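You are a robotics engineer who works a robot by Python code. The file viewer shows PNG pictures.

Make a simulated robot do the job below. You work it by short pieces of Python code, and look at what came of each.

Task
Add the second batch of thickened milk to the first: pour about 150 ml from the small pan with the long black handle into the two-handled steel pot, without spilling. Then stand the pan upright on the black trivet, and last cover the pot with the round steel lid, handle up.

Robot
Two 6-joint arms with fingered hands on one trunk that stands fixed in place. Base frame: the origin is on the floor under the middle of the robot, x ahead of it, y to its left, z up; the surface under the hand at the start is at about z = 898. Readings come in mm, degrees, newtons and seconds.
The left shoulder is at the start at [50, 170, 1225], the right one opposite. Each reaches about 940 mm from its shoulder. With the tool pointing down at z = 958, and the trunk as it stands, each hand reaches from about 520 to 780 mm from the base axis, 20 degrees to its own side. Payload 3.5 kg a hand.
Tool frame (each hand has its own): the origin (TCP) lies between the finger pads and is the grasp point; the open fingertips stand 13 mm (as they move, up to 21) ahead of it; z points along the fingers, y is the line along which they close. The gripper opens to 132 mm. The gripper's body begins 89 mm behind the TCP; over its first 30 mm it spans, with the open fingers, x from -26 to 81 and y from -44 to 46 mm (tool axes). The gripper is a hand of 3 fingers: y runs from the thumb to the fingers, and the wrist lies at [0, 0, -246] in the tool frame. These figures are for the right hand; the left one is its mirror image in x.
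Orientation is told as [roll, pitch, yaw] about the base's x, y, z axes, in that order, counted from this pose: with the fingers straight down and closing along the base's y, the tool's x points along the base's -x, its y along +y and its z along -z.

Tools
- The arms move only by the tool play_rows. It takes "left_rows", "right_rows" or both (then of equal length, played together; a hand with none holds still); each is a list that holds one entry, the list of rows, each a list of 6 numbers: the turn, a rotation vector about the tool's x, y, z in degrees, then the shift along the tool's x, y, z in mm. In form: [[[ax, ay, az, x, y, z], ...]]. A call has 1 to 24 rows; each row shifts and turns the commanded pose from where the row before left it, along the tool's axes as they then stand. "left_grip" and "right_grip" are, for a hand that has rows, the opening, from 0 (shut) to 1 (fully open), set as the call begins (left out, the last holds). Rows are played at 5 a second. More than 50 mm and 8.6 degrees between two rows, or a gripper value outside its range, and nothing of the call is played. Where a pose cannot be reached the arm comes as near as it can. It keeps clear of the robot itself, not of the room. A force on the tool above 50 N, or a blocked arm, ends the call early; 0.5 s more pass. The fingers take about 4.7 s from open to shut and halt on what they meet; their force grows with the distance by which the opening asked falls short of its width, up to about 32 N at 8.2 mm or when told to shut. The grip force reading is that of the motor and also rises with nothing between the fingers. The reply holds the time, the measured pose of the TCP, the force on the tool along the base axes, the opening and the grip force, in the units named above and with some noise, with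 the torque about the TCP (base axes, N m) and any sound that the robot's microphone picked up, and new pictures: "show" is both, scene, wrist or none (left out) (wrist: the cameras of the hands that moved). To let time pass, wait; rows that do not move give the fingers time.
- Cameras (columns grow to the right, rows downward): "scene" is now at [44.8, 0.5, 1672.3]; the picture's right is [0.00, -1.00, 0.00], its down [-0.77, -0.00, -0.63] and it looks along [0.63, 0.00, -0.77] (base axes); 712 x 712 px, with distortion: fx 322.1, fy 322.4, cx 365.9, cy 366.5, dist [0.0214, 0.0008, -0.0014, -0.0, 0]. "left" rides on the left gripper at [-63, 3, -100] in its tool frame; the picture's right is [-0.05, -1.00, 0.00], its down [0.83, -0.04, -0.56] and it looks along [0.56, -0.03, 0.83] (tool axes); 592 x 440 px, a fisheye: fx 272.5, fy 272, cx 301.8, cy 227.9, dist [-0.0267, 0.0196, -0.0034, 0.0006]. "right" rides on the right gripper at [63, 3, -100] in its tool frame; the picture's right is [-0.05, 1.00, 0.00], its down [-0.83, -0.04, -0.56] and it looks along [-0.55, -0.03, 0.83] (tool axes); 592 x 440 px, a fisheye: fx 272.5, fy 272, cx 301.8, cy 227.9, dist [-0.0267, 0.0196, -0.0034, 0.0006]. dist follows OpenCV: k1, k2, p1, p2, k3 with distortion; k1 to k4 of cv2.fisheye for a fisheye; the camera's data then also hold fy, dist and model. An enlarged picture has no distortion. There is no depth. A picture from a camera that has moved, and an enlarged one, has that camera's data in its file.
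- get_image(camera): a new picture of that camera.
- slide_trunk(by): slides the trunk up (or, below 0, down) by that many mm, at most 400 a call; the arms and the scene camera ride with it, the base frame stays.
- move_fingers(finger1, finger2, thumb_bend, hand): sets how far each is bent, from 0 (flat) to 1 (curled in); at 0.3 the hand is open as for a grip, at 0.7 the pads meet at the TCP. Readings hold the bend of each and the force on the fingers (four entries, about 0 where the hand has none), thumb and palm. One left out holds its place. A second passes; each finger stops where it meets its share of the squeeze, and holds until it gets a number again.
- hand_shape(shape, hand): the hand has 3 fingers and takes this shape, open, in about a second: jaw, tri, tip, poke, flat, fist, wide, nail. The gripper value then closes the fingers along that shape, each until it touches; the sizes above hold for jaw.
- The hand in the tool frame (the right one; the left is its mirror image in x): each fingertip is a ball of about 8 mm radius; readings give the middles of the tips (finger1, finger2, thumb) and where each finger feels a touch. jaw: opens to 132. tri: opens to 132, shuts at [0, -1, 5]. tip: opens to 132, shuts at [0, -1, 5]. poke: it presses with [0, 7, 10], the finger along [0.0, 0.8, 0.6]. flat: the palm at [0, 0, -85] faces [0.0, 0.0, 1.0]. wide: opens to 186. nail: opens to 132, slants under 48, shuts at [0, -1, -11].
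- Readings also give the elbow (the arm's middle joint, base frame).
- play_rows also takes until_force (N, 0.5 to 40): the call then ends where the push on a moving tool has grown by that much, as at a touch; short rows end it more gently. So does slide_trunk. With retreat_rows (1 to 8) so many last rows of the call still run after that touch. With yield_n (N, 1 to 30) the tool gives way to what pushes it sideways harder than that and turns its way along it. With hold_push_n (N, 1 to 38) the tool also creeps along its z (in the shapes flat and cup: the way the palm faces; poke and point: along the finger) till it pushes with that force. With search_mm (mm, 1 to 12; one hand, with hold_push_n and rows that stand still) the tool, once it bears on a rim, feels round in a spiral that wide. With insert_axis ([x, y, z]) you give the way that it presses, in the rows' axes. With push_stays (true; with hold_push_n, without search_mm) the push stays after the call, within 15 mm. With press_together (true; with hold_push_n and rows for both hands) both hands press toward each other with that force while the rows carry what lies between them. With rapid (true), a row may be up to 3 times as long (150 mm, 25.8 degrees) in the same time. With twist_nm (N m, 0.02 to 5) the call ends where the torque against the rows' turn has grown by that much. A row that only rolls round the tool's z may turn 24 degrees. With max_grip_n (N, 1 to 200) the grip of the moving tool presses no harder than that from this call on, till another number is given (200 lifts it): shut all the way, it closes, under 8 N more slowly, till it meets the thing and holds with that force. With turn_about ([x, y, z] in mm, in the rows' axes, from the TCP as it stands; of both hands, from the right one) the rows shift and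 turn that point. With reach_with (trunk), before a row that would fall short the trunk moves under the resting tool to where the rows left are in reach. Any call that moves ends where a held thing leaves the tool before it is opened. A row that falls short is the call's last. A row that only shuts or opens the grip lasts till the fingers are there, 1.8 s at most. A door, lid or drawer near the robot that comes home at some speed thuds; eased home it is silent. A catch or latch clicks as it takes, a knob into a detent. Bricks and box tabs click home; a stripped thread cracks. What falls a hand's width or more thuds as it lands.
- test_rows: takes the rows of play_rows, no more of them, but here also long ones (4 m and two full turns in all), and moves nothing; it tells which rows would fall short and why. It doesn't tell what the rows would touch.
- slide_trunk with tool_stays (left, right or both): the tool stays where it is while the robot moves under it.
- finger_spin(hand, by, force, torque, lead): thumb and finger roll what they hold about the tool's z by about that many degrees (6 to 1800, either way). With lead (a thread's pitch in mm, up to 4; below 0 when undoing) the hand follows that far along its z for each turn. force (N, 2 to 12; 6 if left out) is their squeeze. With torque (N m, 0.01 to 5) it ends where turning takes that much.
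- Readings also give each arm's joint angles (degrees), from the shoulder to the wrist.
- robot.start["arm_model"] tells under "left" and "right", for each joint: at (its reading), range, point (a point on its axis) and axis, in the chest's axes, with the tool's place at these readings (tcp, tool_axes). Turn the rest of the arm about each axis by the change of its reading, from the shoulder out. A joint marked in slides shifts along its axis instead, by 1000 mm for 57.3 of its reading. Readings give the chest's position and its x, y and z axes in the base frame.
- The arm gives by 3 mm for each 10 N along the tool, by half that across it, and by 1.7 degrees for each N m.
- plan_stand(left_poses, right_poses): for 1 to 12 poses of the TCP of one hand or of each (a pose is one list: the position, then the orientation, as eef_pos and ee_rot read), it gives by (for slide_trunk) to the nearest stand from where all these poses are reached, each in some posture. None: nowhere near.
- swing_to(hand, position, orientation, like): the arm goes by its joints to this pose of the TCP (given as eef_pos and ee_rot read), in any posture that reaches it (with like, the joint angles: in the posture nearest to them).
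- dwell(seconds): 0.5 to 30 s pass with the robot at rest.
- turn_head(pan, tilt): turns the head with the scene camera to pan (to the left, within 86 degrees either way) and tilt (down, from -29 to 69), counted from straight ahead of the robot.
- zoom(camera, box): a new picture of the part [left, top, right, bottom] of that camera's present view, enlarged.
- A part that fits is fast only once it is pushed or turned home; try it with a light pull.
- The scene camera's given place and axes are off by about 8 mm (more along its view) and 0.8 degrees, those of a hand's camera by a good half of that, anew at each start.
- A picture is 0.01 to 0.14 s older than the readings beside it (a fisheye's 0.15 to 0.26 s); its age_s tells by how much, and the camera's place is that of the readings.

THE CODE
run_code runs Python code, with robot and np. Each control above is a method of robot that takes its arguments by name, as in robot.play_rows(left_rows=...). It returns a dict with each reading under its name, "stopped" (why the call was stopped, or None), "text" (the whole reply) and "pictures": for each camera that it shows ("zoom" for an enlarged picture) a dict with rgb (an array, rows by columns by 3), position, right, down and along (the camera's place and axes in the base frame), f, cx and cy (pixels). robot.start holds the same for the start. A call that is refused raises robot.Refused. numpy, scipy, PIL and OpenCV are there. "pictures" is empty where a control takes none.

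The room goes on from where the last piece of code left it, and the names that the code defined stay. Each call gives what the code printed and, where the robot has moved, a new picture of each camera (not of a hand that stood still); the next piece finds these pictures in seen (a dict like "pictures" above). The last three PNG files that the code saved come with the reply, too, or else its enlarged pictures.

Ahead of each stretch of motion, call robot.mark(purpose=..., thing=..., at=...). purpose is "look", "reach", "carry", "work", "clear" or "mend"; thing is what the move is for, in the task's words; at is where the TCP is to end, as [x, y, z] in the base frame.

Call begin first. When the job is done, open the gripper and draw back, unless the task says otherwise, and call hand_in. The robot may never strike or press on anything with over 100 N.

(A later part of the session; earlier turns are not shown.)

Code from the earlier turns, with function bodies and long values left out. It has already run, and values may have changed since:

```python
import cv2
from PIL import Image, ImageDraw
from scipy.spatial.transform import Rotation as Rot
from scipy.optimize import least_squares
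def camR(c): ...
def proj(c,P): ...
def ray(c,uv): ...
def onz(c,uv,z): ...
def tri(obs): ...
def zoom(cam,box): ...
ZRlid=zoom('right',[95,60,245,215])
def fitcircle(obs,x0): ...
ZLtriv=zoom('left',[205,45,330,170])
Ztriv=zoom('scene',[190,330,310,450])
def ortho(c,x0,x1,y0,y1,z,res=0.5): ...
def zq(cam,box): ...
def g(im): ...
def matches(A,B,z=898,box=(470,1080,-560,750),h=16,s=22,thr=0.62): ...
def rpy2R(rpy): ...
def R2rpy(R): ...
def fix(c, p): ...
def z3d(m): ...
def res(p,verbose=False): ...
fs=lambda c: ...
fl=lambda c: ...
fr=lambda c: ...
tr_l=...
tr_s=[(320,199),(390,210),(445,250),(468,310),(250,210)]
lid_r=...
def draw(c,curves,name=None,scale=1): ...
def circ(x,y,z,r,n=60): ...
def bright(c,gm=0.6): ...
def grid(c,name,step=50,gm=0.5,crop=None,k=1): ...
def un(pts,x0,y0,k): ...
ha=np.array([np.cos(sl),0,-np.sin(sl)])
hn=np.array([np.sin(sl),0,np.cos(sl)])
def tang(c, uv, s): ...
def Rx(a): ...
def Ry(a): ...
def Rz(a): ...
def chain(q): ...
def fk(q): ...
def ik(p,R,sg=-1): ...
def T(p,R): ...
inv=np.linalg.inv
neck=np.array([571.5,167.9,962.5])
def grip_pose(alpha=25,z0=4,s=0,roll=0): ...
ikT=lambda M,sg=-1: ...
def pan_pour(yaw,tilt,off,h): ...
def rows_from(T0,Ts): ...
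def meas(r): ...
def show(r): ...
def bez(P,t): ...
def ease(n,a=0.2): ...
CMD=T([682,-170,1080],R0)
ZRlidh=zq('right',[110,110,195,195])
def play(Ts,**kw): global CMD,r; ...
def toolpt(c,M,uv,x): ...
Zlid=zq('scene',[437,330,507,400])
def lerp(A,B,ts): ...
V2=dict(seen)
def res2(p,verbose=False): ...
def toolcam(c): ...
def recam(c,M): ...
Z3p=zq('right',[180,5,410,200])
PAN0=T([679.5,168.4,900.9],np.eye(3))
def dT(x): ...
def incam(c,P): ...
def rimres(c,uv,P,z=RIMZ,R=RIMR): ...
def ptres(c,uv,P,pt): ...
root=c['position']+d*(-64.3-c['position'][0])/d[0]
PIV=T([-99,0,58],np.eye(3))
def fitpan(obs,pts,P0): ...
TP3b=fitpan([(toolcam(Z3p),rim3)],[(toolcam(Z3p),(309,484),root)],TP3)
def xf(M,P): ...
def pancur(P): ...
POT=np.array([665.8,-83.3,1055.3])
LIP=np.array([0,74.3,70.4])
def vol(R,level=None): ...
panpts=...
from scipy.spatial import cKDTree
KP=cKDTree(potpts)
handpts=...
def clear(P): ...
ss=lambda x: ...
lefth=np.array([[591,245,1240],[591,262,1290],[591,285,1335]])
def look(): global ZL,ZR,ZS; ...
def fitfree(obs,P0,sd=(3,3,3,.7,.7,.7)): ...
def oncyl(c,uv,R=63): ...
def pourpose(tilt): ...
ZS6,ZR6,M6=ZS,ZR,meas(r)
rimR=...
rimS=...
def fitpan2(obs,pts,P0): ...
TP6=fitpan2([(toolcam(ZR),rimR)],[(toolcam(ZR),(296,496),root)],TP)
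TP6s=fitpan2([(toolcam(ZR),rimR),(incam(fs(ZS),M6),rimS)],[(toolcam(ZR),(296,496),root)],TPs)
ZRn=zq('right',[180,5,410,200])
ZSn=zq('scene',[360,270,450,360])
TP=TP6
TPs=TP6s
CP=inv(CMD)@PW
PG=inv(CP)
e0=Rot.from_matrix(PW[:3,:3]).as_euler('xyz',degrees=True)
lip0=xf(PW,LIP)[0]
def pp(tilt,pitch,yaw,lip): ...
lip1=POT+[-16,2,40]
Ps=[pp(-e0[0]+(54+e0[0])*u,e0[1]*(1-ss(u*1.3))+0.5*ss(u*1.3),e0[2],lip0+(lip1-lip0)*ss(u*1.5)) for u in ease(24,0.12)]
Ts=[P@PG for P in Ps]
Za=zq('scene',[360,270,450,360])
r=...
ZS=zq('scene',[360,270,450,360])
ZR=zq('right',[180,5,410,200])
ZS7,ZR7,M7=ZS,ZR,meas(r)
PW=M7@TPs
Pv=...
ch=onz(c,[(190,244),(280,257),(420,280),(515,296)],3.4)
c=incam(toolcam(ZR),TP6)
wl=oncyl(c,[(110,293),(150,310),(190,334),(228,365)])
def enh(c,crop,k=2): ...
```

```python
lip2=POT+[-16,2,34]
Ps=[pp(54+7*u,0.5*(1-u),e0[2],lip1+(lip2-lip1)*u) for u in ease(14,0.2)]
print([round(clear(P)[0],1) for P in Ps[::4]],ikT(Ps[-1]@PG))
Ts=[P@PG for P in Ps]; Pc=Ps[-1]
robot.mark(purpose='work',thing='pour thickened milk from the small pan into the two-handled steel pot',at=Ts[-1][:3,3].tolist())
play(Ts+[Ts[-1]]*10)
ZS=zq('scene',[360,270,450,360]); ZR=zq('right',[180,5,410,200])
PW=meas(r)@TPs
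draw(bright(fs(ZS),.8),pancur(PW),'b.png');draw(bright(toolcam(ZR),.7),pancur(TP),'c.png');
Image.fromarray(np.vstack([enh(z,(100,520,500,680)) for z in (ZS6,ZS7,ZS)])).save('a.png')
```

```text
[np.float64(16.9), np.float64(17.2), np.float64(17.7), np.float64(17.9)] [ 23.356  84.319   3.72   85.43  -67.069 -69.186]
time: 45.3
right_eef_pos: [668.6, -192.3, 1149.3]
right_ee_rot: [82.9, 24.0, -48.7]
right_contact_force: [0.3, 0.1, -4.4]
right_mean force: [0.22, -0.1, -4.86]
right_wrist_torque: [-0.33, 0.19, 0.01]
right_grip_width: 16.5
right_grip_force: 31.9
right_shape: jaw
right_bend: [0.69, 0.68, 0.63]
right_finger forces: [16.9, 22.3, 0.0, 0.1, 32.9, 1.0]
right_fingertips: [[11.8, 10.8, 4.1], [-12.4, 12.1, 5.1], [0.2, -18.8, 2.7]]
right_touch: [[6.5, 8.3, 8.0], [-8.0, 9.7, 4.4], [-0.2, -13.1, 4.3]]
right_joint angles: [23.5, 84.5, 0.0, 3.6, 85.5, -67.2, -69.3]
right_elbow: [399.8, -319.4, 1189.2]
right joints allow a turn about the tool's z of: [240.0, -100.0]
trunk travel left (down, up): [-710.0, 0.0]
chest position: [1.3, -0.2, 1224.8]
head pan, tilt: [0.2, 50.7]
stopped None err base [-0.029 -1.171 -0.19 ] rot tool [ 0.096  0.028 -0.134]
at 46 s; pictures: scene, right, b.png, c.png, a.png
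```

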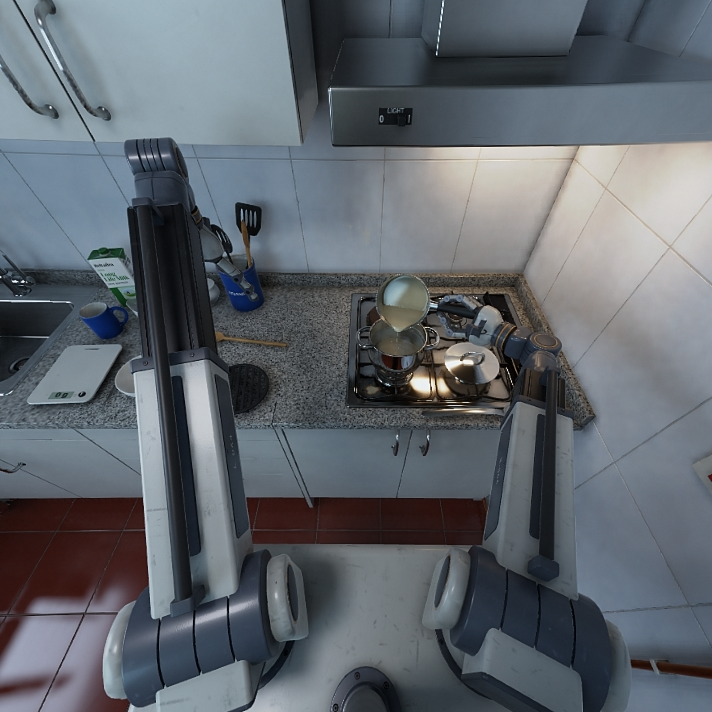

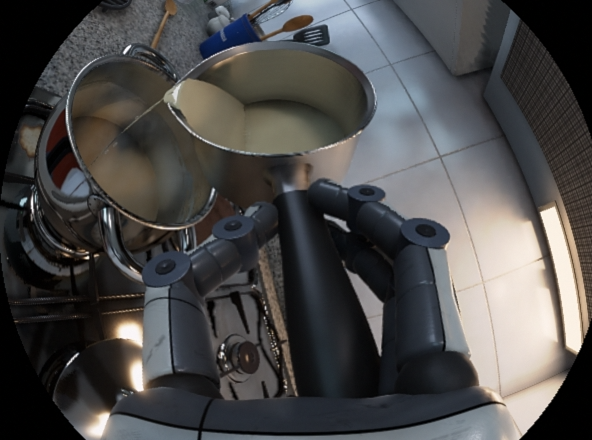

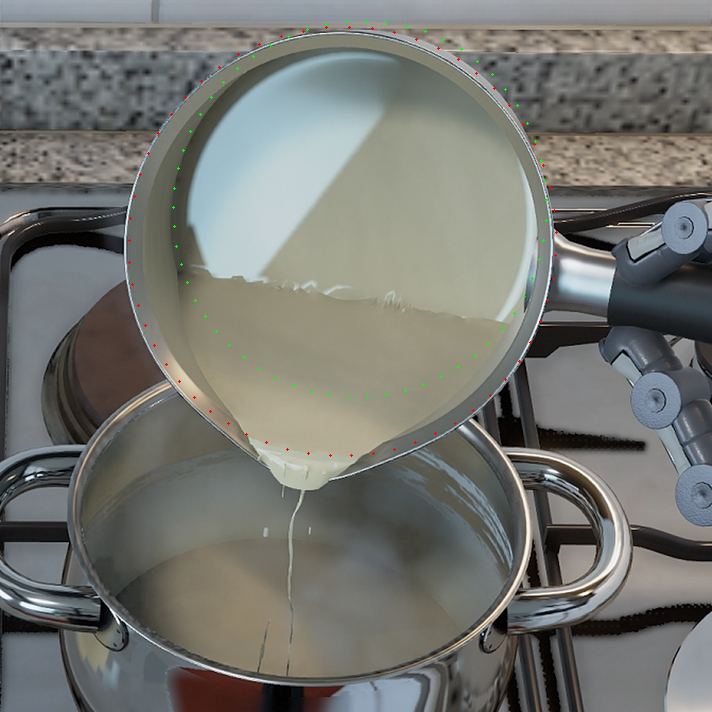

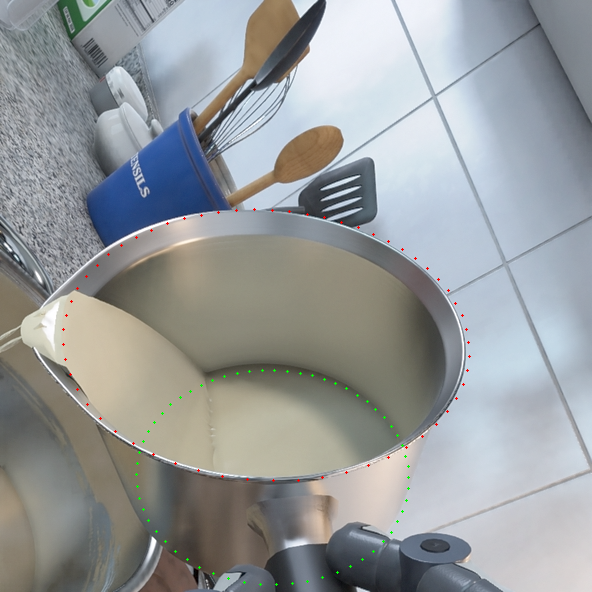

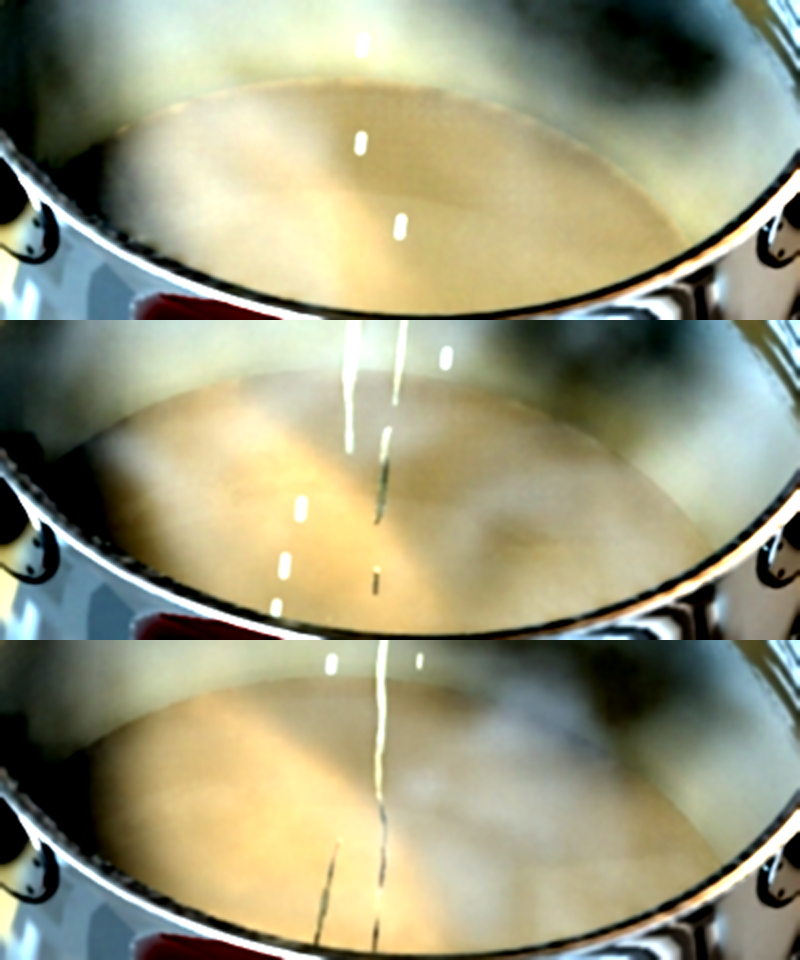

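```python
ZS8,ZR8,M8=ZS,ZR,meas(r)
PW=M8@TPs; print(Rot.from_matrix(PW[:3,:3]).as_euler('xyz',degrees=True))
Pv=fitfree([(fs(ZS),[(340,29),(420,46),(490,93),(535,160),(553,250),(538,330),(497,397),(124,250),(137,178),(178,108),(250,50),(137,322)])],PW)
c=incam(fs(ZS),Pv); ch=onz(c,[(195,273),(280,288),(420,310),(505,323)],3.4); print(ch,ch@PW[2,:3],LIP@PW[2,:3],vol(PW[:3,:3],np.mean(ch@PW[2,:3])))
c=incam(toolcam(ZR),TP6); wl=oncyl(c,[(105,301),(140,318),(175,343),(203,372)]); print(wl,wl@PW[2,:3],vol(PW[:3,:3],np.mean(wl@PW[2,:3])))
```

```text
[-61.075   0.191  77.578]
free [-0.538  1.587  6.401  0.583  0.813 -0.   ] 1.2258256541297397
[[ 52.609  24.822   3.4  ]
 [ 22.519  25.65    3.4  ]
 [-26.256  26.08    3.4  ]
 [-55.455  26.217   3.4  ]] [-20.256 -20.881 -21.095 -21.117] -30.9807840685641 89.8355
[[24.535 58.026 63.768]
 [38.321 50.005 47.857]
 [48.9   39.721 28.709]
 [55.373 30.047  7.871]] [-20.026 -20.748 -21.043 -22.676] 87.9615
at 46 s; pictures: none, as the robot has not moved
```

```python
lip3=POT+[-16,2,31]
Ps=[pp(61+3*u,0,e0[2],lip2+(lip3-lip2)*u) for u in ease(6,0.3)]
Ts=[P@PG for P in Ps]; Pc=Ps[-1]
robot.mark(purpose='work',thing='pour thickened milk from the small pan into the two-handled steel pot',at=Ts[-1][:3,3].tolist())
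play(Ts+[Ts[-1]]*12)
ZS=zq('scene',[360,270,450,360]); ZR=zq('right',[180,5,410,200])
PW=meas(r)@TPs
draw(bright(fs(ZS),.8),pancur(PW),'b.png');draw(bright(toolcam(ZR),.7),pancur(TP),'c.png');
Image.fromarray(np.vstack([enh(z,(100,520,500,680)) for z in (ZS6,ZS8,ZS)])).save('a.png')
```

```text
time: 50.8
right_eef_pos: [665.5, -191.2, 1149.1]
right_ee_rot: [84.8, 22.0, -48.0]
right_contact_force: [0.2, -0.1, -5.5]
right_mean force: [0.07, 0.01, -4.58]
right_wrist_torque: [-0.37, 0.18, 0.0]
right_grip_width: 16.5
right_grip_force: 32.1
right_shape: jaw
right_bend: [0.69, 0.68, 0.63]
right_finger forces: [17.2, 22.9, 0.0, 0.1, 33.5, 1.0]
right_fingertips: [[11.8, 10.8, 4.1], [-12.4, 12.1, 5.1], [0.2, -18.8, 2.7]]
right_touch: [[6.7, 8.3, 8.0], [-8.1, 8.9, 4.1], [0.2, -12.6, 4.5]]
right_joint angles: [23.6, 83.5, 0.0, 3.4, 87.7, -67.1, -73.1]
right_elbow: [396.3, -319.9, 1182.9]
right joints allow a turn about the tool's z of: [240.0, -100.0]
trunk travel left (down, up): [-710.0, 0.0]
chest position: [1.3, -0.2, 1224.8]
head pan, tilt: [0.2, 50.7]
stopped None err base [ 0.005 -0.754  0.504] rot tool [0.094 0.028 0.294]
at 52 s; pictures: scene, right, b.png, c.png, a.png
```

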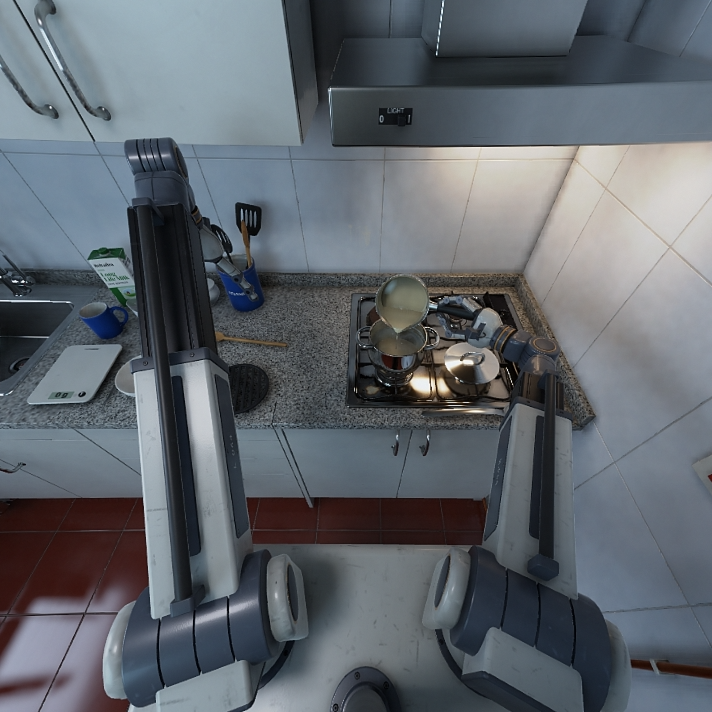

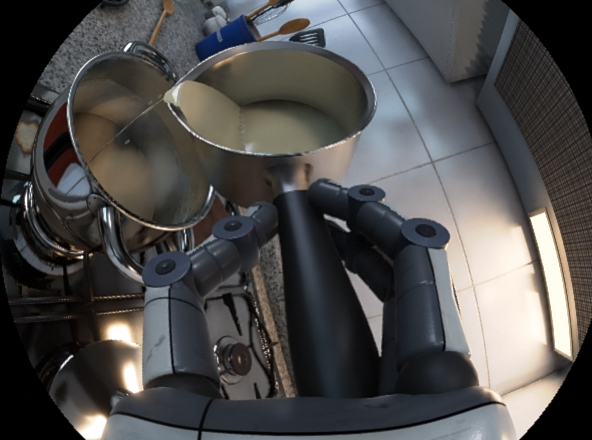

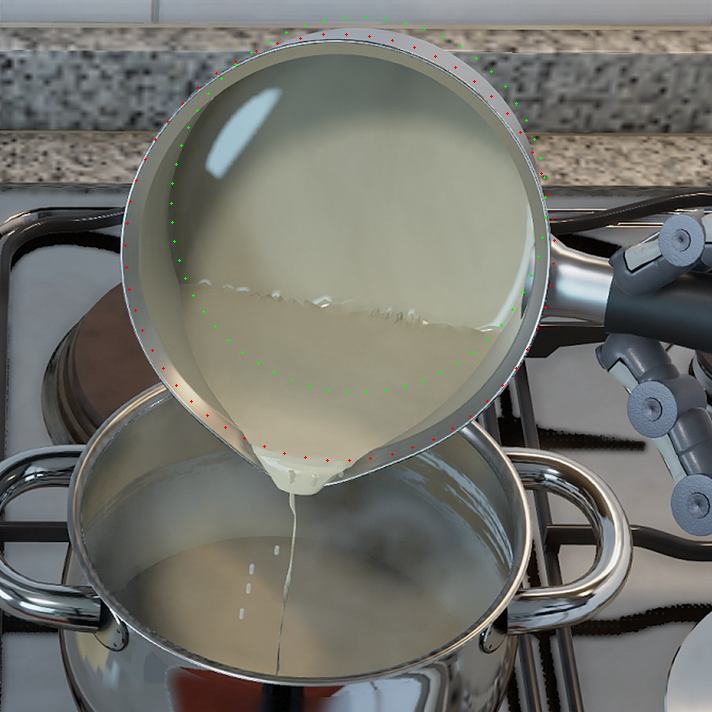

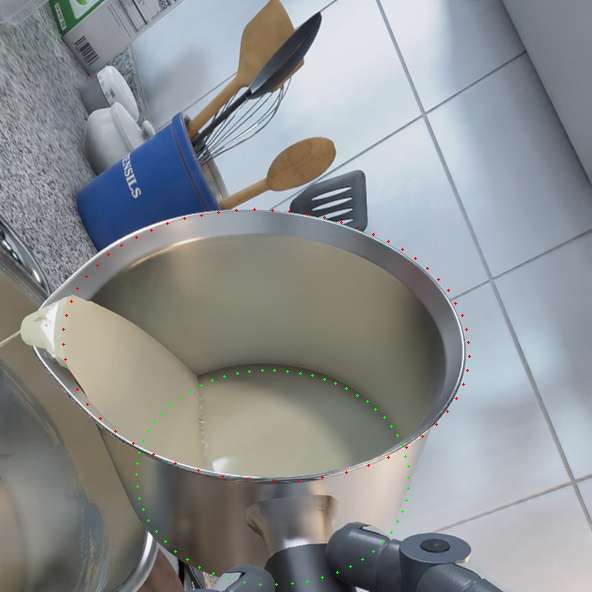

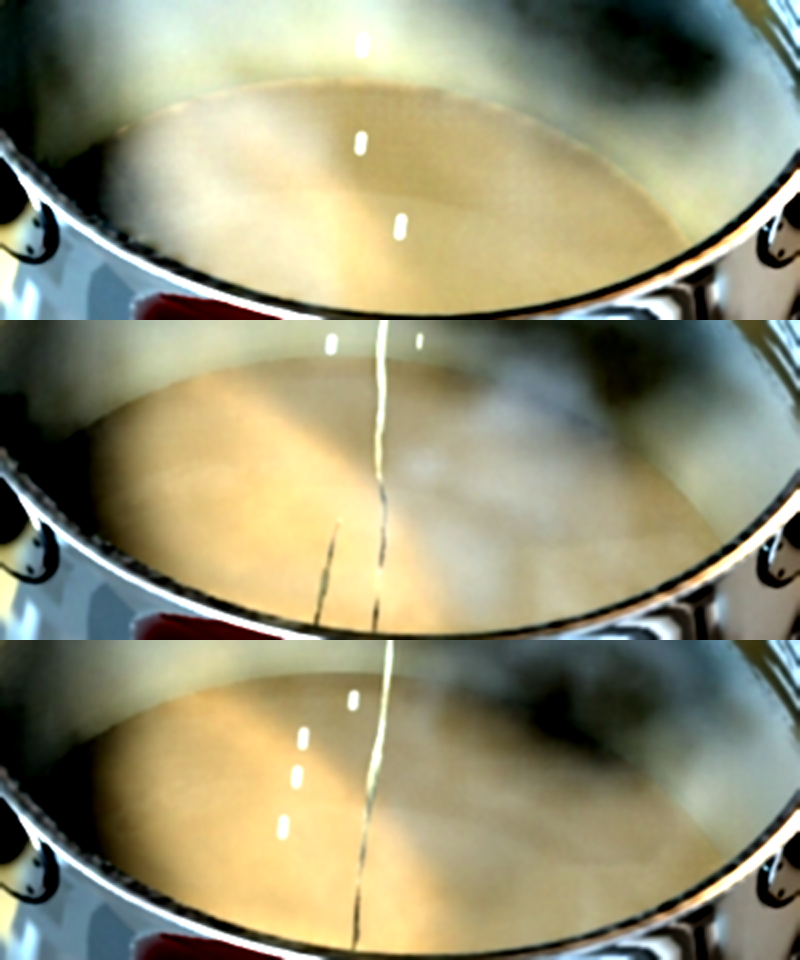

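```python
ZS9,ZR9,M9=ZS,ZR,meas(r)
Ps=[]
for u in ease(20,0.25):
    t=64*(1-u); h=np.interp(t,[0,10,25,35,45,55,64],[94,91,78,66,54,42,31])
    Ps.append(pp(t,0,e0[2],POT+[-16,2,h]))
Ts=[P@PG for P in Ps]; Pc=Ps[-1]
print([round(clear(P)[0],1) for P in Ps[::3]],ikT(Ts[-1]))
robot.mark(purpose='work',thing='pour thickened milk from the small pan into the two-handled steel pot',at=Ts[-1][:3,3].tolist())
play(Ts)
r=robot.dwell(seconds=4); show(r)
ZS=zq('scene',[360,270,450,360]); ZR=zq('right',[180,5,410,200]); ZSw=zq('scene',[335,290,465,420])
PW=meas(r)@TPs
draw(bright(fs(ZS),.8),pancur(PW),'b.png');draw(bright(toolcam(ZR),.7),pancur(TP),'c.png');Image.fromarray(bright(ZSw,.7)['rgb']).save('a.png')
```

```text
[np.float64(18.1), np.float64(19.0), np.float64(21.4), np.float64(24.8), np.float64(27.1), np.float64(25.3), np.float64(20.9)] [ 21.091  94.591  10.745  57.583 -90.152  -0.783]
time: 57.1
right_eef_pos: [697.2, -198.7, 1142.4]
right_ee_rot: [9.9, 57.0, -102.4]
right_contact_force: [-0.2, 0.8, -5.2]
right_wrist_torque: [-0.37, 0.07, 0.01]
right_grip_width: 16.6
right_grip_force: 31.9
right_shape: jaw
right_bend: [0.69, 0.68, 0.63]
right_finger forces: [16.8, 25.3, 0.0, 0.0, 29.9, 3.9]
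right_fingertips: [[11.8, 10.8, 4.1], [-12.4, 12.1, 5.1], [0.2, -18.8, 2.7]]
right_touch: [[7.3, 9.0, 8.5], [-8.6, 8.9, 3.9], [0.2, -12.0, 4.0]]
right_joint angles: [21.2, 94.9, 0.0, 10.6, 57.5, -90.1, -0.8]
right_elbow: [519.0, -352.8, 1269.3]
right joints allow a turn about the tool's z of: [170.0, -170.0]
trunk travel left (down, up): [-710.0, 0.0]
chest position: [1.5, -0.2, 1224.8]
head pan, tilt: [0.2, 50.7]
stopped None err base [-1.821 -0.941  0.481] rot tool [-0.266 -0.163 -0.07 ]
time: 61.1
right_eef_pos: [697.6, -198.5, 1141.9]
right_ee_rot: [9.9, 57.0, -102.4]
right_contact_force: [-0.2, -0.1, -4.6]
right_mean force: [-0.08, 0.11, -4.84]
right_wrist_torque: [-0.35, 0.11, -0.02]
right_grip_width: 16.5
right_grip_force: 31.8
right_shape: jaw
right_bend: [0.69, 0.68, 0.63]
right_finger forces: [16.1, 25.0, 0.0, 0.0, 28.8, 4.2]
right_fingertips: [[11.8, 10.8, 4.1], [-12.4, 12.1, 5.1], [0.2, -18.8, 2.7]]
right_touch: [[6.8, 8.8, 7.9], [-8.6, 8.8, 4.5], [0.3, -12.9, 3.9]]
right_joint angles: [21.2, 94.8, 0.0, 10.6, 57.5, -90.0, -0.8]
right_elbow: [517.9, -352.9, 1269.1]
trunk travel left (down, up): [-710.0, 0.0]
chest position: [1.5, -0.2, 1224.8]
head pan, tilt: [0.2, 50.7]
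at 61 s; pictures: scene, right, b.png, c.png, a.png
```

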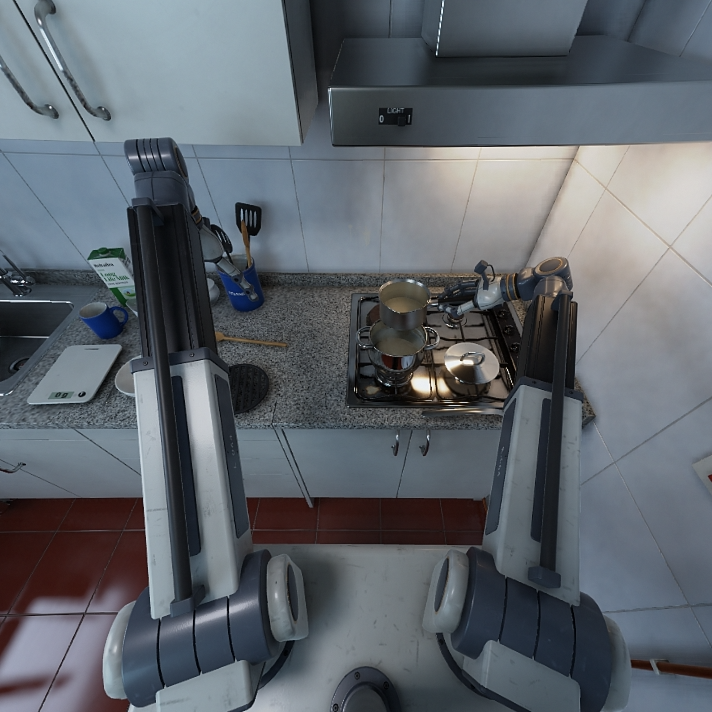

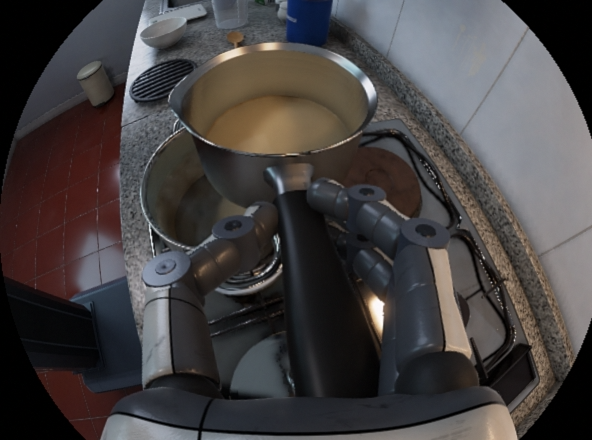

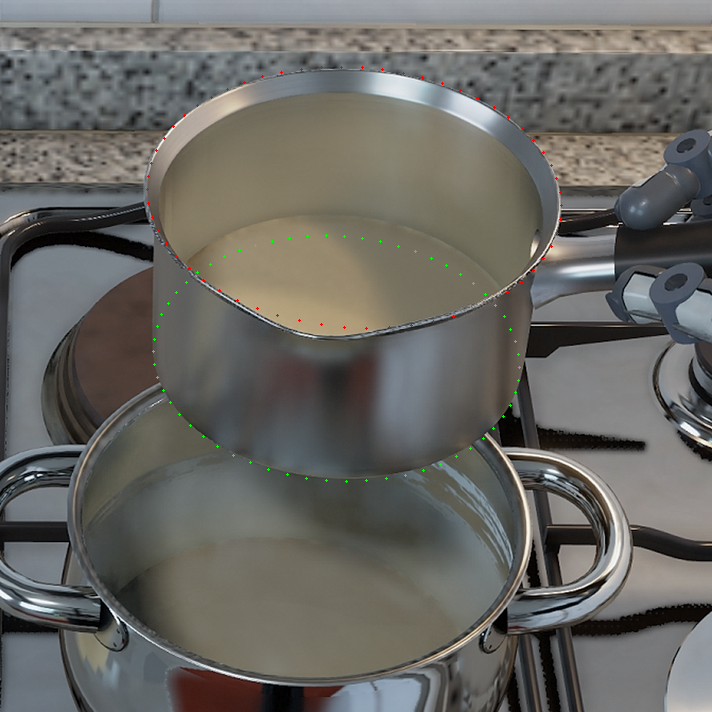

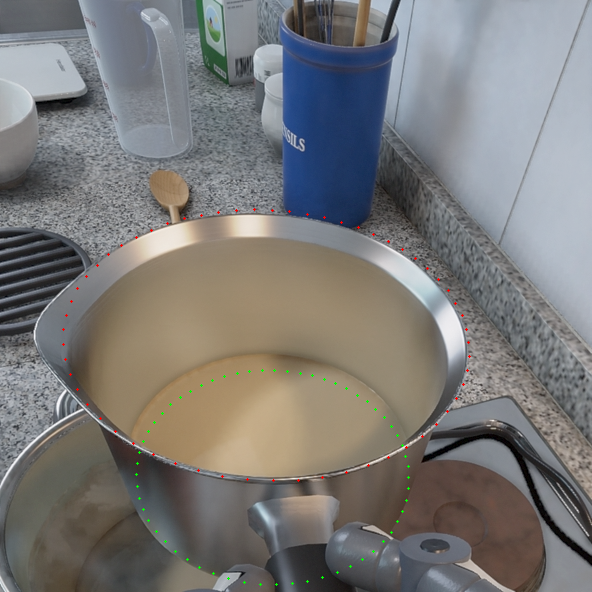

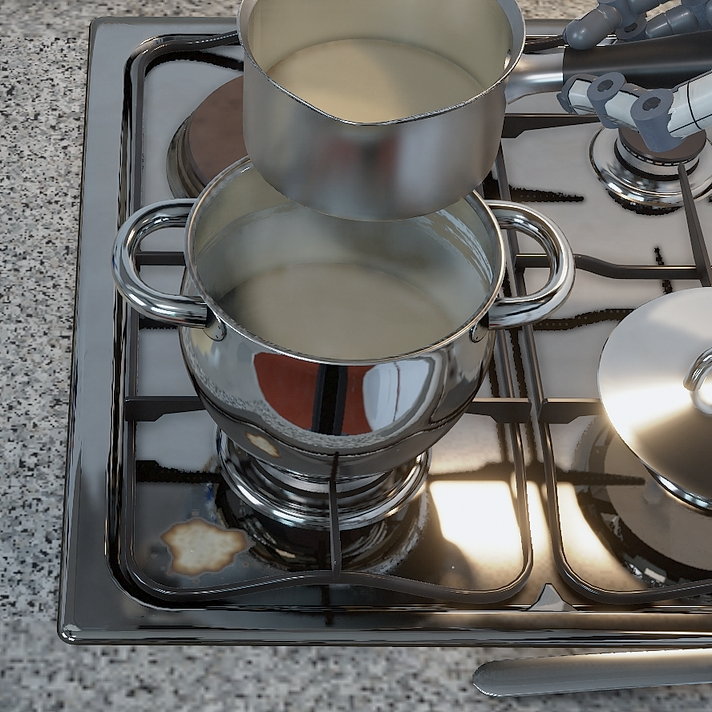

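```python
ZS10,ZR10,M10=ZS,ZR,meas(r)
rimR=[(260,213),(330,221),(400,248),(445,290),(468,352),(455,400),(420,440),(360,470),(280,483),(200,471),(140,445),(190,219)]
rimS=[(345,68),(430,80),(500,112),(545,160),(562,210),(548,258),(505,295),(145,190),(160,143),(205,103),(270,76),(155,235)]
TP10=fitpan2([(toolcam(ZR),rimR)],[(toolcam(ZR),(295,496),root)],TP6)
TP10s=fitpan2([(toolcam(ZR),rimR),(incam(fs(ZS),M10),rimS)],[(toolcam(ZR),(295,496),root)],TPs)
for t_ in (TP10,TP10s):
    PW=M10@t_; print(PW[:3,3],Rot.from_matrix(PW[:3,:3]).as_euler('xyz',degrees=True))
print('now  ',oncyl(incam(toolcam(ZR),TP10),[(150,398),(200,365),(265,353),(330,365),(380,395)])[:,2])
print('start',oncyl(incam(toolcam(Z3p),TP3b),[(165,350),(220,293),(305,268),(390,288),(445,335)])[:,2])
Pv=fitfree([(fs(ZS),rimS)],PW); print('now scene',oncyl(incam(fs(ZS),Pv),[(215,240),(270,219),(330,213),(400,224),(460,250)])[:,2])
Image.fromarray(np.vstack([enh(z,(100,520,500,680)) for z in (ZS6,ZS9,ZS)])).save('a.png')
Image.fromarray(np.vstack([enh(ZS,(150,180,550,340)),enh(ZR,(80,320,480,480)),enh(Z3p,(110,240,510,400))])).save('b.png')
```

```text
fit [ 0.727  0.341 -0.994  0.021  0.011 -0.422] rms 0.8164336341005473
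fit [ 0.464  0.592 -0.795  0.056  0.115 -0.943] rms 1.229132323429811
[ 723.612  -96.814 1075.943] [ 0.282  0.161 75.694]
[ 722.746  -98.046 1076.691] [-0.142  0.483 76.506]
now   [15.226 12.864 11.592 10.683 10.753]
start [24.077 23.889 23.5   21.593 20.701]
free [-0.697  3.209  2.09  -0.669  0.277  0.   ] 1.0663294686260287
now scene [12.103 11.875 11.54  10.852 10.823]
at 61 s; pictures: a.png, b.png
```

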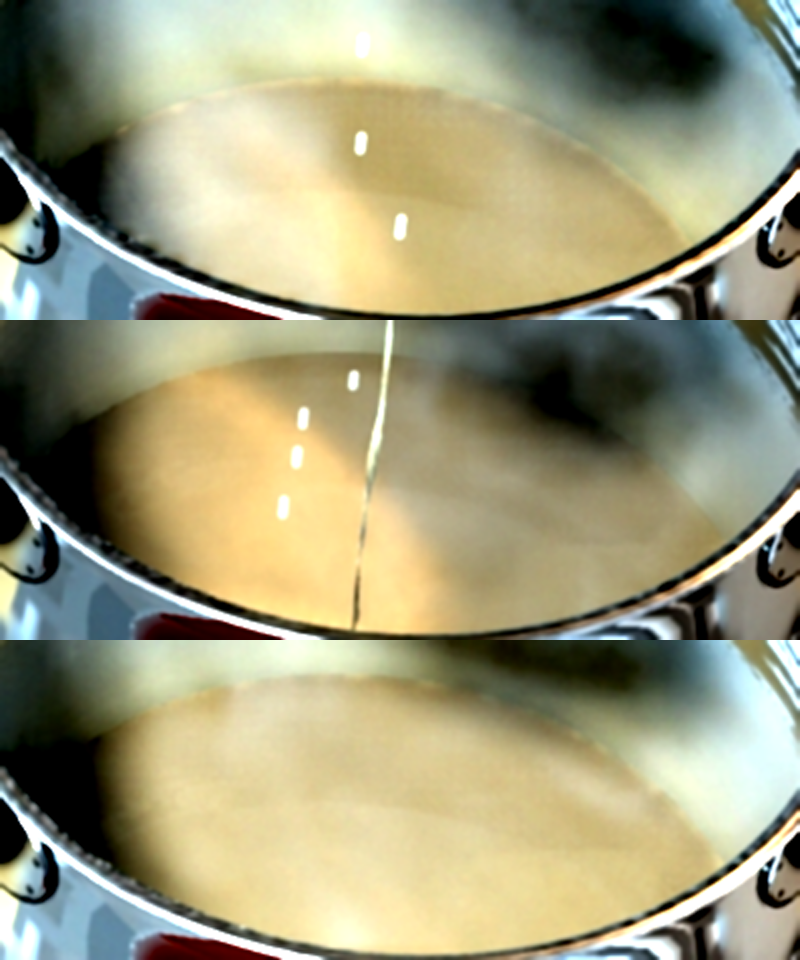

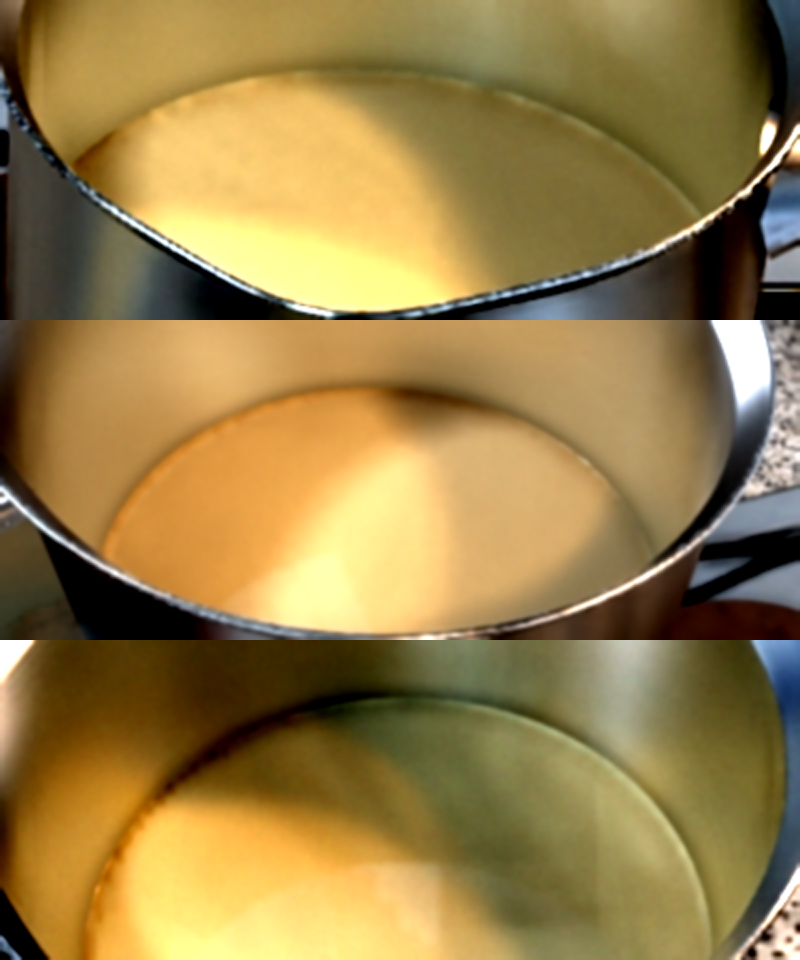

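```python
tr_r=[(110,149),(135,165),(148,220),(25,270),(35,215),(70,162),(45,326),(72,340)]
print(fitcircle([(fs(Ztriv),tr_s),(fl(ZLtriv),tr_l)],[600,350,910,85])[0])
print(fitcircle([(fs(Ztriv),tr_s),(fl(ZLtriv),tr_l),(fr(V2['right']),tr_r)],[600,350,910,85]))
TP=TP10; TPs=TP10s
PW=M10@lerp(TP10,TP10s,[0.5])[0]; CP=inv(CMD)@PW; PG=inv(CP)
TRIV=np.array([586.5,373,917.5])
Pend=T(TRIV+[0,0,14],Rz(72)); c0=PW[:3,3]; c1=Pend[:3,3]
us=ease(24,0.3)
Ps=[T(bez([c0,c0+[-20,150,25],c1+[15,-50,190],c1],u),A[:3,:3]) for u,A in zip(us,lerp(PW,Pend,us))]
Ts=[P@PG for P in Ps]
hpts=xf(inv(PAN0),np.array([neck-s*ha-12*hn for s in range(-20,111,10)])); wpts=np.array([[0,0,-z] for z in range(130,260,20)],float)
for P,M in zip(Ps,Ts): print(P[:3,3].round(),ikT(M).round(1),np.round(clear(P)),KP.query(xf(P,hpts))[0].min().round(),KP.query(xf(M,wpts))[0].min().round()-45,cKDTree(lefth).query(np.vstack([xf(M,handpts),xf(P,panpts)]))[0].min().round())
print(robot.test_rows(right_rows=[rows_from(CMD,Ts)])['text'])
```

```text
[586.217 373.836 917.464  89.026]
(array([586.271, 373.896, 914.919,  89.802]), array([ 1.319,  0.783, -0.669, -0.571,  1.86 , -0.885, -0.101, -1.193, -2.342, -1.204,  0.836,  1.44 ,  0.32 , -1.203, -0.098, -0.273,  0.514, -0.048, -0.198,
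        1.14 ,  1.033,  0.586,  0.594, -3.791,  1.062,  1.436, -0.346]))
[ 723.  -96. 1077.] [ 20.9  94.6  10.7  57.6 -90.   -0.7] [18. 67.] 72.0 143.0 311.0
[ 722.  -90. 1078.] [ 20.5  94.7  10.5  57.5 -89.6  -0.3] [19. 68.] 72.0 141.0 305.0
[ 721.  -80. 1079.] [ 19.6  94.9  10.2  57.5 -89.    0.3] [21. 67.] 70.0 138.0 296.0
[ 718.  -66. 1081.] [ 18.4  95.2   9.8  57.3 -88.    1.3] [23. 67.] 71.0 134.0 282.0
[ 715.  -47. 1084.] [ 16.8  95.5   9.3  57.1 -86.7   2.5] [25. 70.] 75.0 131.0 263.0
[ 709.  -24. 1086.] [ 14.6  95.9   8.6  56.8 -84.9   4.1] [28. 76.] 86.0 129.0 240.0
[ 702.    6. 1089.] [ 11.9  96.3   7.7  56.3 -82.7   6.1] [31. 88.] 98.0 128.0 211.0
[ 694.   39. 1091.] [  8.5  96.7   6.9  55.5 -80.    8.5] [33. 87.] 92.0 126.0 180.0
[ 684.   73. 1092.] [  5.   97.    6.   54.6 -77.   10.9] [38. 78.] 82.0 127.0 149.0
[ 674.  108. 1091.] [  1.2  97.1   5.3  53.5 -73.8  13.4] [40. 79.] 85.0 126.0 121.0
[ 664.  142. 1089.] [ -2.8  96.9   4.6  52.2 -70.4  16. ] [55. 82.] 88.0 123.0 99.0
[ 653.  175. 1085.] [ -6.9  96.5   4.1  50.8 -66.8  18.5] [82. 85.] 97.0 121.0 89.0
[ 642.  208. 1078.] [-10.9  95.8   3.6  49.3 -63.   20.9] [111.  91.] 106.0 123.0 92.0
[ 632.  239. 1068.] [-14.9  94.8   3.4  47.9 -59.2  23.1] [141. 100.] 116.0 128.0 105.0
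[ 622.  268. 1056.] [-18.7  93.3   3.2  46.5 -55.2  25.1] [170. 108.] 124.0 133.0 102.0
[ 613.  294. 1041.] [-22.2  91.5   3.1  45.4 -51.2  26.7] [198. 121.] 133.0 137.0 85.0
[ 605.  318. 1023.] [-25.3  89.2   3.2  44.7 -47.2  27.8] [222. 134.] 144.0 142.0 71.0
[ 598.  337. 1003.] [-27.8  86.9   3.3  44.6 -43.6  28.1] [239. 141.] 156.0 147.0 73.0
[594. 351. 984.] [-29.6  84.6   3.5  45.  -40.6  27.8] [252. 144.] 166.0 152.0 85.0
[591. 360. 966.] [-30.9  82.6   3.7  45.7 -38.2  27. ] [262. 148.] 175.0 154.0 98.0
[589. 367. 952.] [-31.7  80.9   3.9  46.6 -36.4  26.1] [270. 152.] 182.0 155.0 108.0
[587. 370. 941.] [-32.2  79.6   4.1  47.5 -35.1  25.1] [275. 154.] 187.0 156.0 117.0
[587. 372. 934.] [-32.5  78.8   4.1  48.1 -34.3  24.5] [278. 156.] 191.0 156.0 123.0
[586. 373. 932.] [-32.5  78.5   4.2  48.3 -34.   24.3] [279. 157.] 192.0 156.0 125.0
every row is in reach
right fingertips at the last pose, as now bent (base frame): [[569.0, 278.0, 1006.0], [566.0, 266.0, 985.0], [540.0, 283.0, 994.0]]
at 61 s; pictures: scene
```

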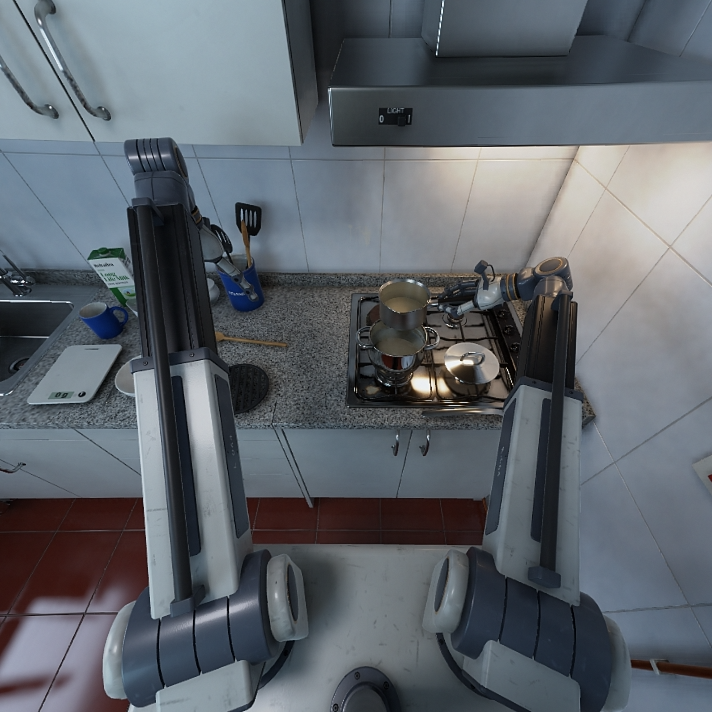

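```python
Pend=T(TRIV+[0,0.5,11],Rz(72)); c1=Pend[:3,3]
Ps=[T(bez([c0,c0+[-20,150,28],c1+[15,-50,165],c1],u),A[:3,:3]) for u,A in zip(us,lerp(PW,Pend,us))]
Ts=[P@PG for P in Ps]
robot.mark(purpose='carry',thing='small pan onto the black trivet',at=(Ts[-1][:3,3]-[0,0,11]).tolist())
play(Ts)
ZR=zq('right',[150,0,440,260]); ZL=zq('left',[195,35,345,185]); ZS=zq('scene',[200,330,310,440])
PW=meas(r)@TP
tc=[(circ(*TRIV,89),'cyan')]
draw(bright(fl(ZL),.7),pancur(PW)+tc,'a.png');draw(bright(fs(ZS),.7),pancur(PW)+tc,'b.png');draw(bright(fr(recam(ZR,meas(r))),.7),pancur(PW)+tc,'c.png');
```

```text
time: 66.7
right_eef_pos: [556.4, 275.6, 993.8]
right_ee_rot: [10.0, 57.7, -106.3]
right_contact_force: [-0.3, 0.6, -3.7]
right_wrist_torque: [-0.31, 0.13, -0.02]
right_grip_width: 16.5
right_grip_force: 32.2
right_shape: jaw
right_bend: [0.69, 0.68, 0.63]
right_finger forces: [16.1, 24.7, 0.0, 0.0, 28.4, 4.8]
right_fingertips: [[11.8, 10.8, 4.1], [-12.4, 12.1, 5.1], [0.2, -18.8, 2.7]]
right_touch: [[7.0, 7.9, 7.5], [-7.7, 9.0, 4.3], [0.6, -13.9, 4.1]]
right_joint angles: [-32.5, 78.2, 0.0, 4.1, 48.9, -33.6, 23.5]
right_elbow: [375.4, 35.9, 1146.2]
right joints allow a turn about the tool's z of: [150.0, -190.0]
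trunk travel left (down, up): [-710.0, 0.0]
chest position: [2.8, 0.1, 1224.7]
head pan, tilt: [0.2, 50.7]
stopped None err base [1.358 0.768 0.277] rot tool [-0.155  0.22  -0.046]
at 67 s; pictures: scene, right, a.png, b.png, c.png
```

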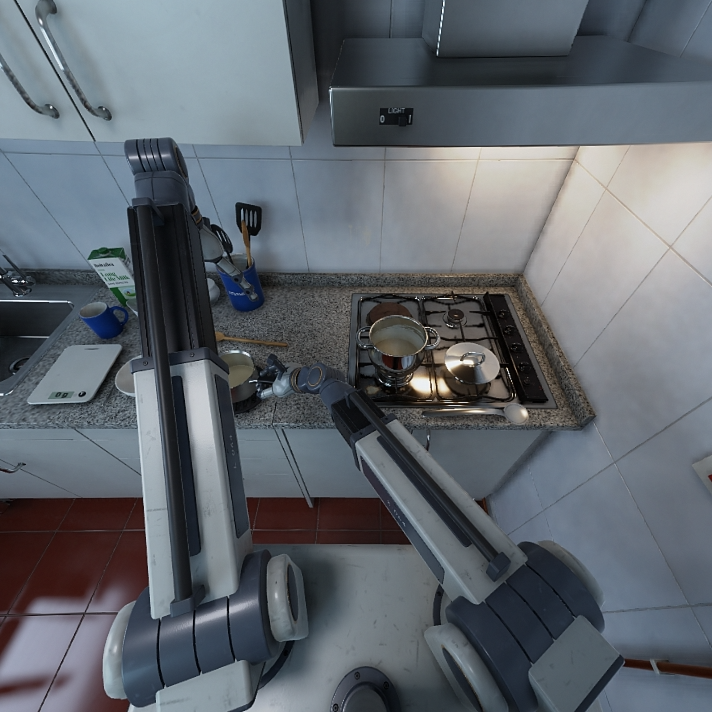

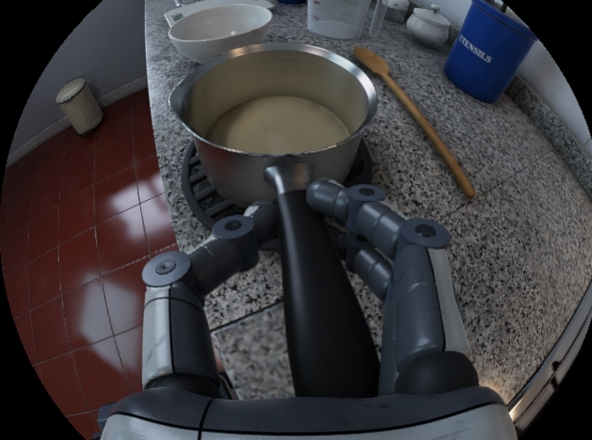

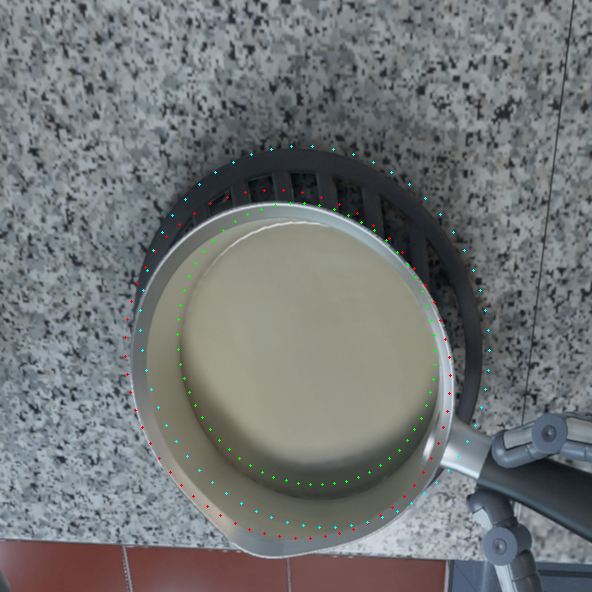

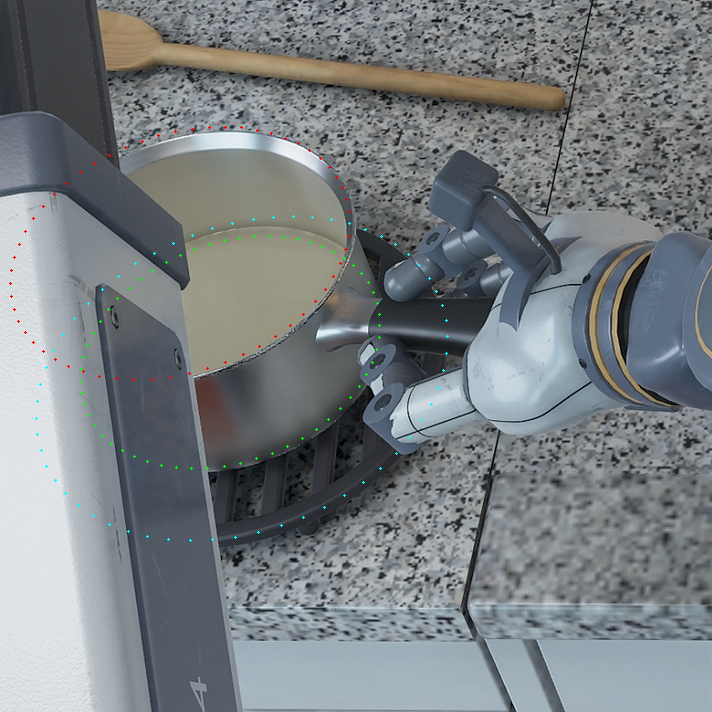

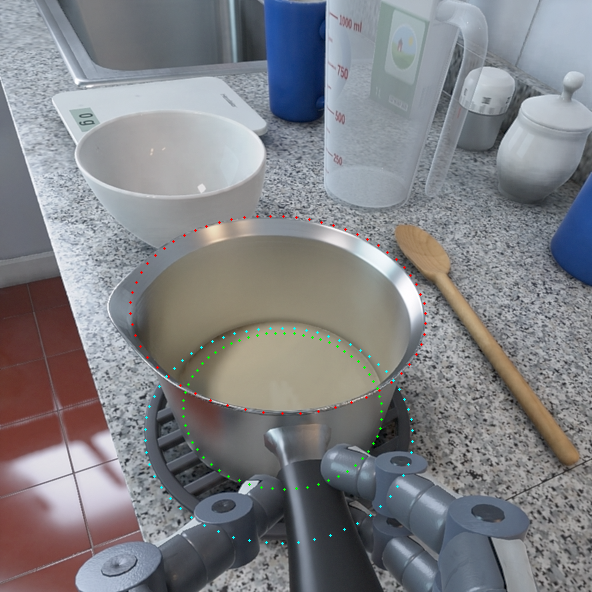

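```python
D=CMD.copy(); D[2,3]-=17
play(lerp(CMD,D,np.cumsum([2,2.5,2.5,1.5,1.2,1,1,1,1,1,1,1.3])/17),until_force=3)
```

```text
time: 69.7
right_eef_pos: [556.2, 274.8, 981.4]
right_ee_rot: [10.3, 57.9, -106.0]
right_contact_force: [-0.8, 0.6, -1.7]
right_wrist_torque: [-0.16, -0.01, 0.04]
right_grip_width: 16.8
right_grip_force: 32.1
right_shape: jaw
right_bend: [0.69, 0.68, 0.63]
right_finger forces: [19.1, 23.7, 0.0, 0.0, 28.5, 3.3]
right_fingertips: [[11.8, 10.8, 4.1], [-12.4, 12.1, 5.1], [0.2, -18.8, 2.7]]
right_touch: [[6.7, 7.6, 9.4], [-7.8, 8.9, 4.1], [0.1, -12.7, 3.9]]
right_joint angles: [-32.4, 76.5, 0.0, 4.3, 51.7, -32.4, 20.3]
right_elbow: [375.7, 37.7, 1134.7]
right joints allow a turn about the tool's z of: [150.0, -190.0]
trunk travel left (down, up): [-710.0, 0.0]
chest position: [2.6, 0.0, 1224.7]
head pan, tilt: [0.2, 50.7]
stopped in row 12 (right hand): the force on the tool changed by as much as was asked; the commanded pose now lies on the row's line, as far along as the tool got
stopped stopped in row 12 (right hand): the force on the tool changed by as much as was asked; the commanded pose now lies on the row's line, as far along as the tool got err base [ 1.158 -0.032  4.877] rot tool [-0.201  0.445 -0.169]
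at 70 s; pictures: scene, right
```

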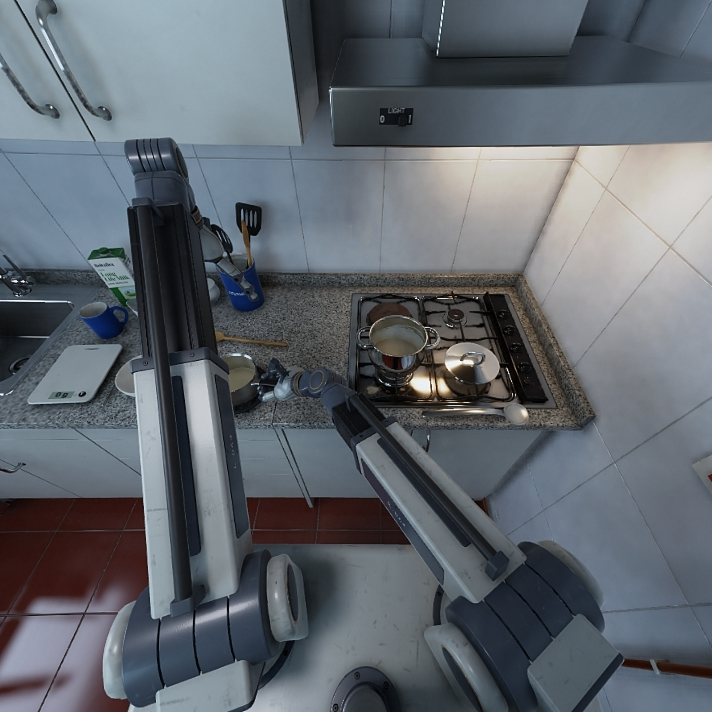

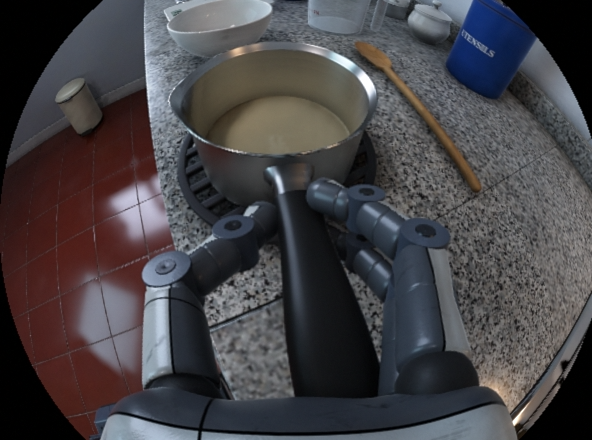

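```python
CMD=D.copy(); CMD[2,3]=981.3
lid_s=[(300,126),(200,140),(120,187),(82,245),(75,300),(95,375),(150,445),(230,502),(330,537),(430,544),(520,527),(590,483),(628,420),(633,360),(610,290),(550,218),(470,167),(380,135)]
lf,e=fitcircle([(fs(Zlid),lid_s),(fr(ZRlid),lid_r)],[667,-314,940,80]); print(lf,e)
grid(Zlid,'a.png',step=25,gm=1,crop=(210,200,520,390),k=3); grid(ZRlidh,'b.png',step=25,gm=0.8,crop=(90,220,560,400),k=2)
```

```text
[ 666.51  -312.407  942.282   80.868] [-0.414 -0.109 -0.206 -0.073 -0.235  0.277  0.185  0.59   0.252 -0.369 -0.066 -0.248 -0.484 -0.494 -0.249 -0.176 -0.62  -0.32   0.191 -0.097 -0.29  -0.318
 -0.2   -0.336  0.851  2.527  0.759 -0.157 -0.338 -0.923  0.131  0.22   0.344  0.072  0.324]
at 70 s; pictures: a.png, b.png
```

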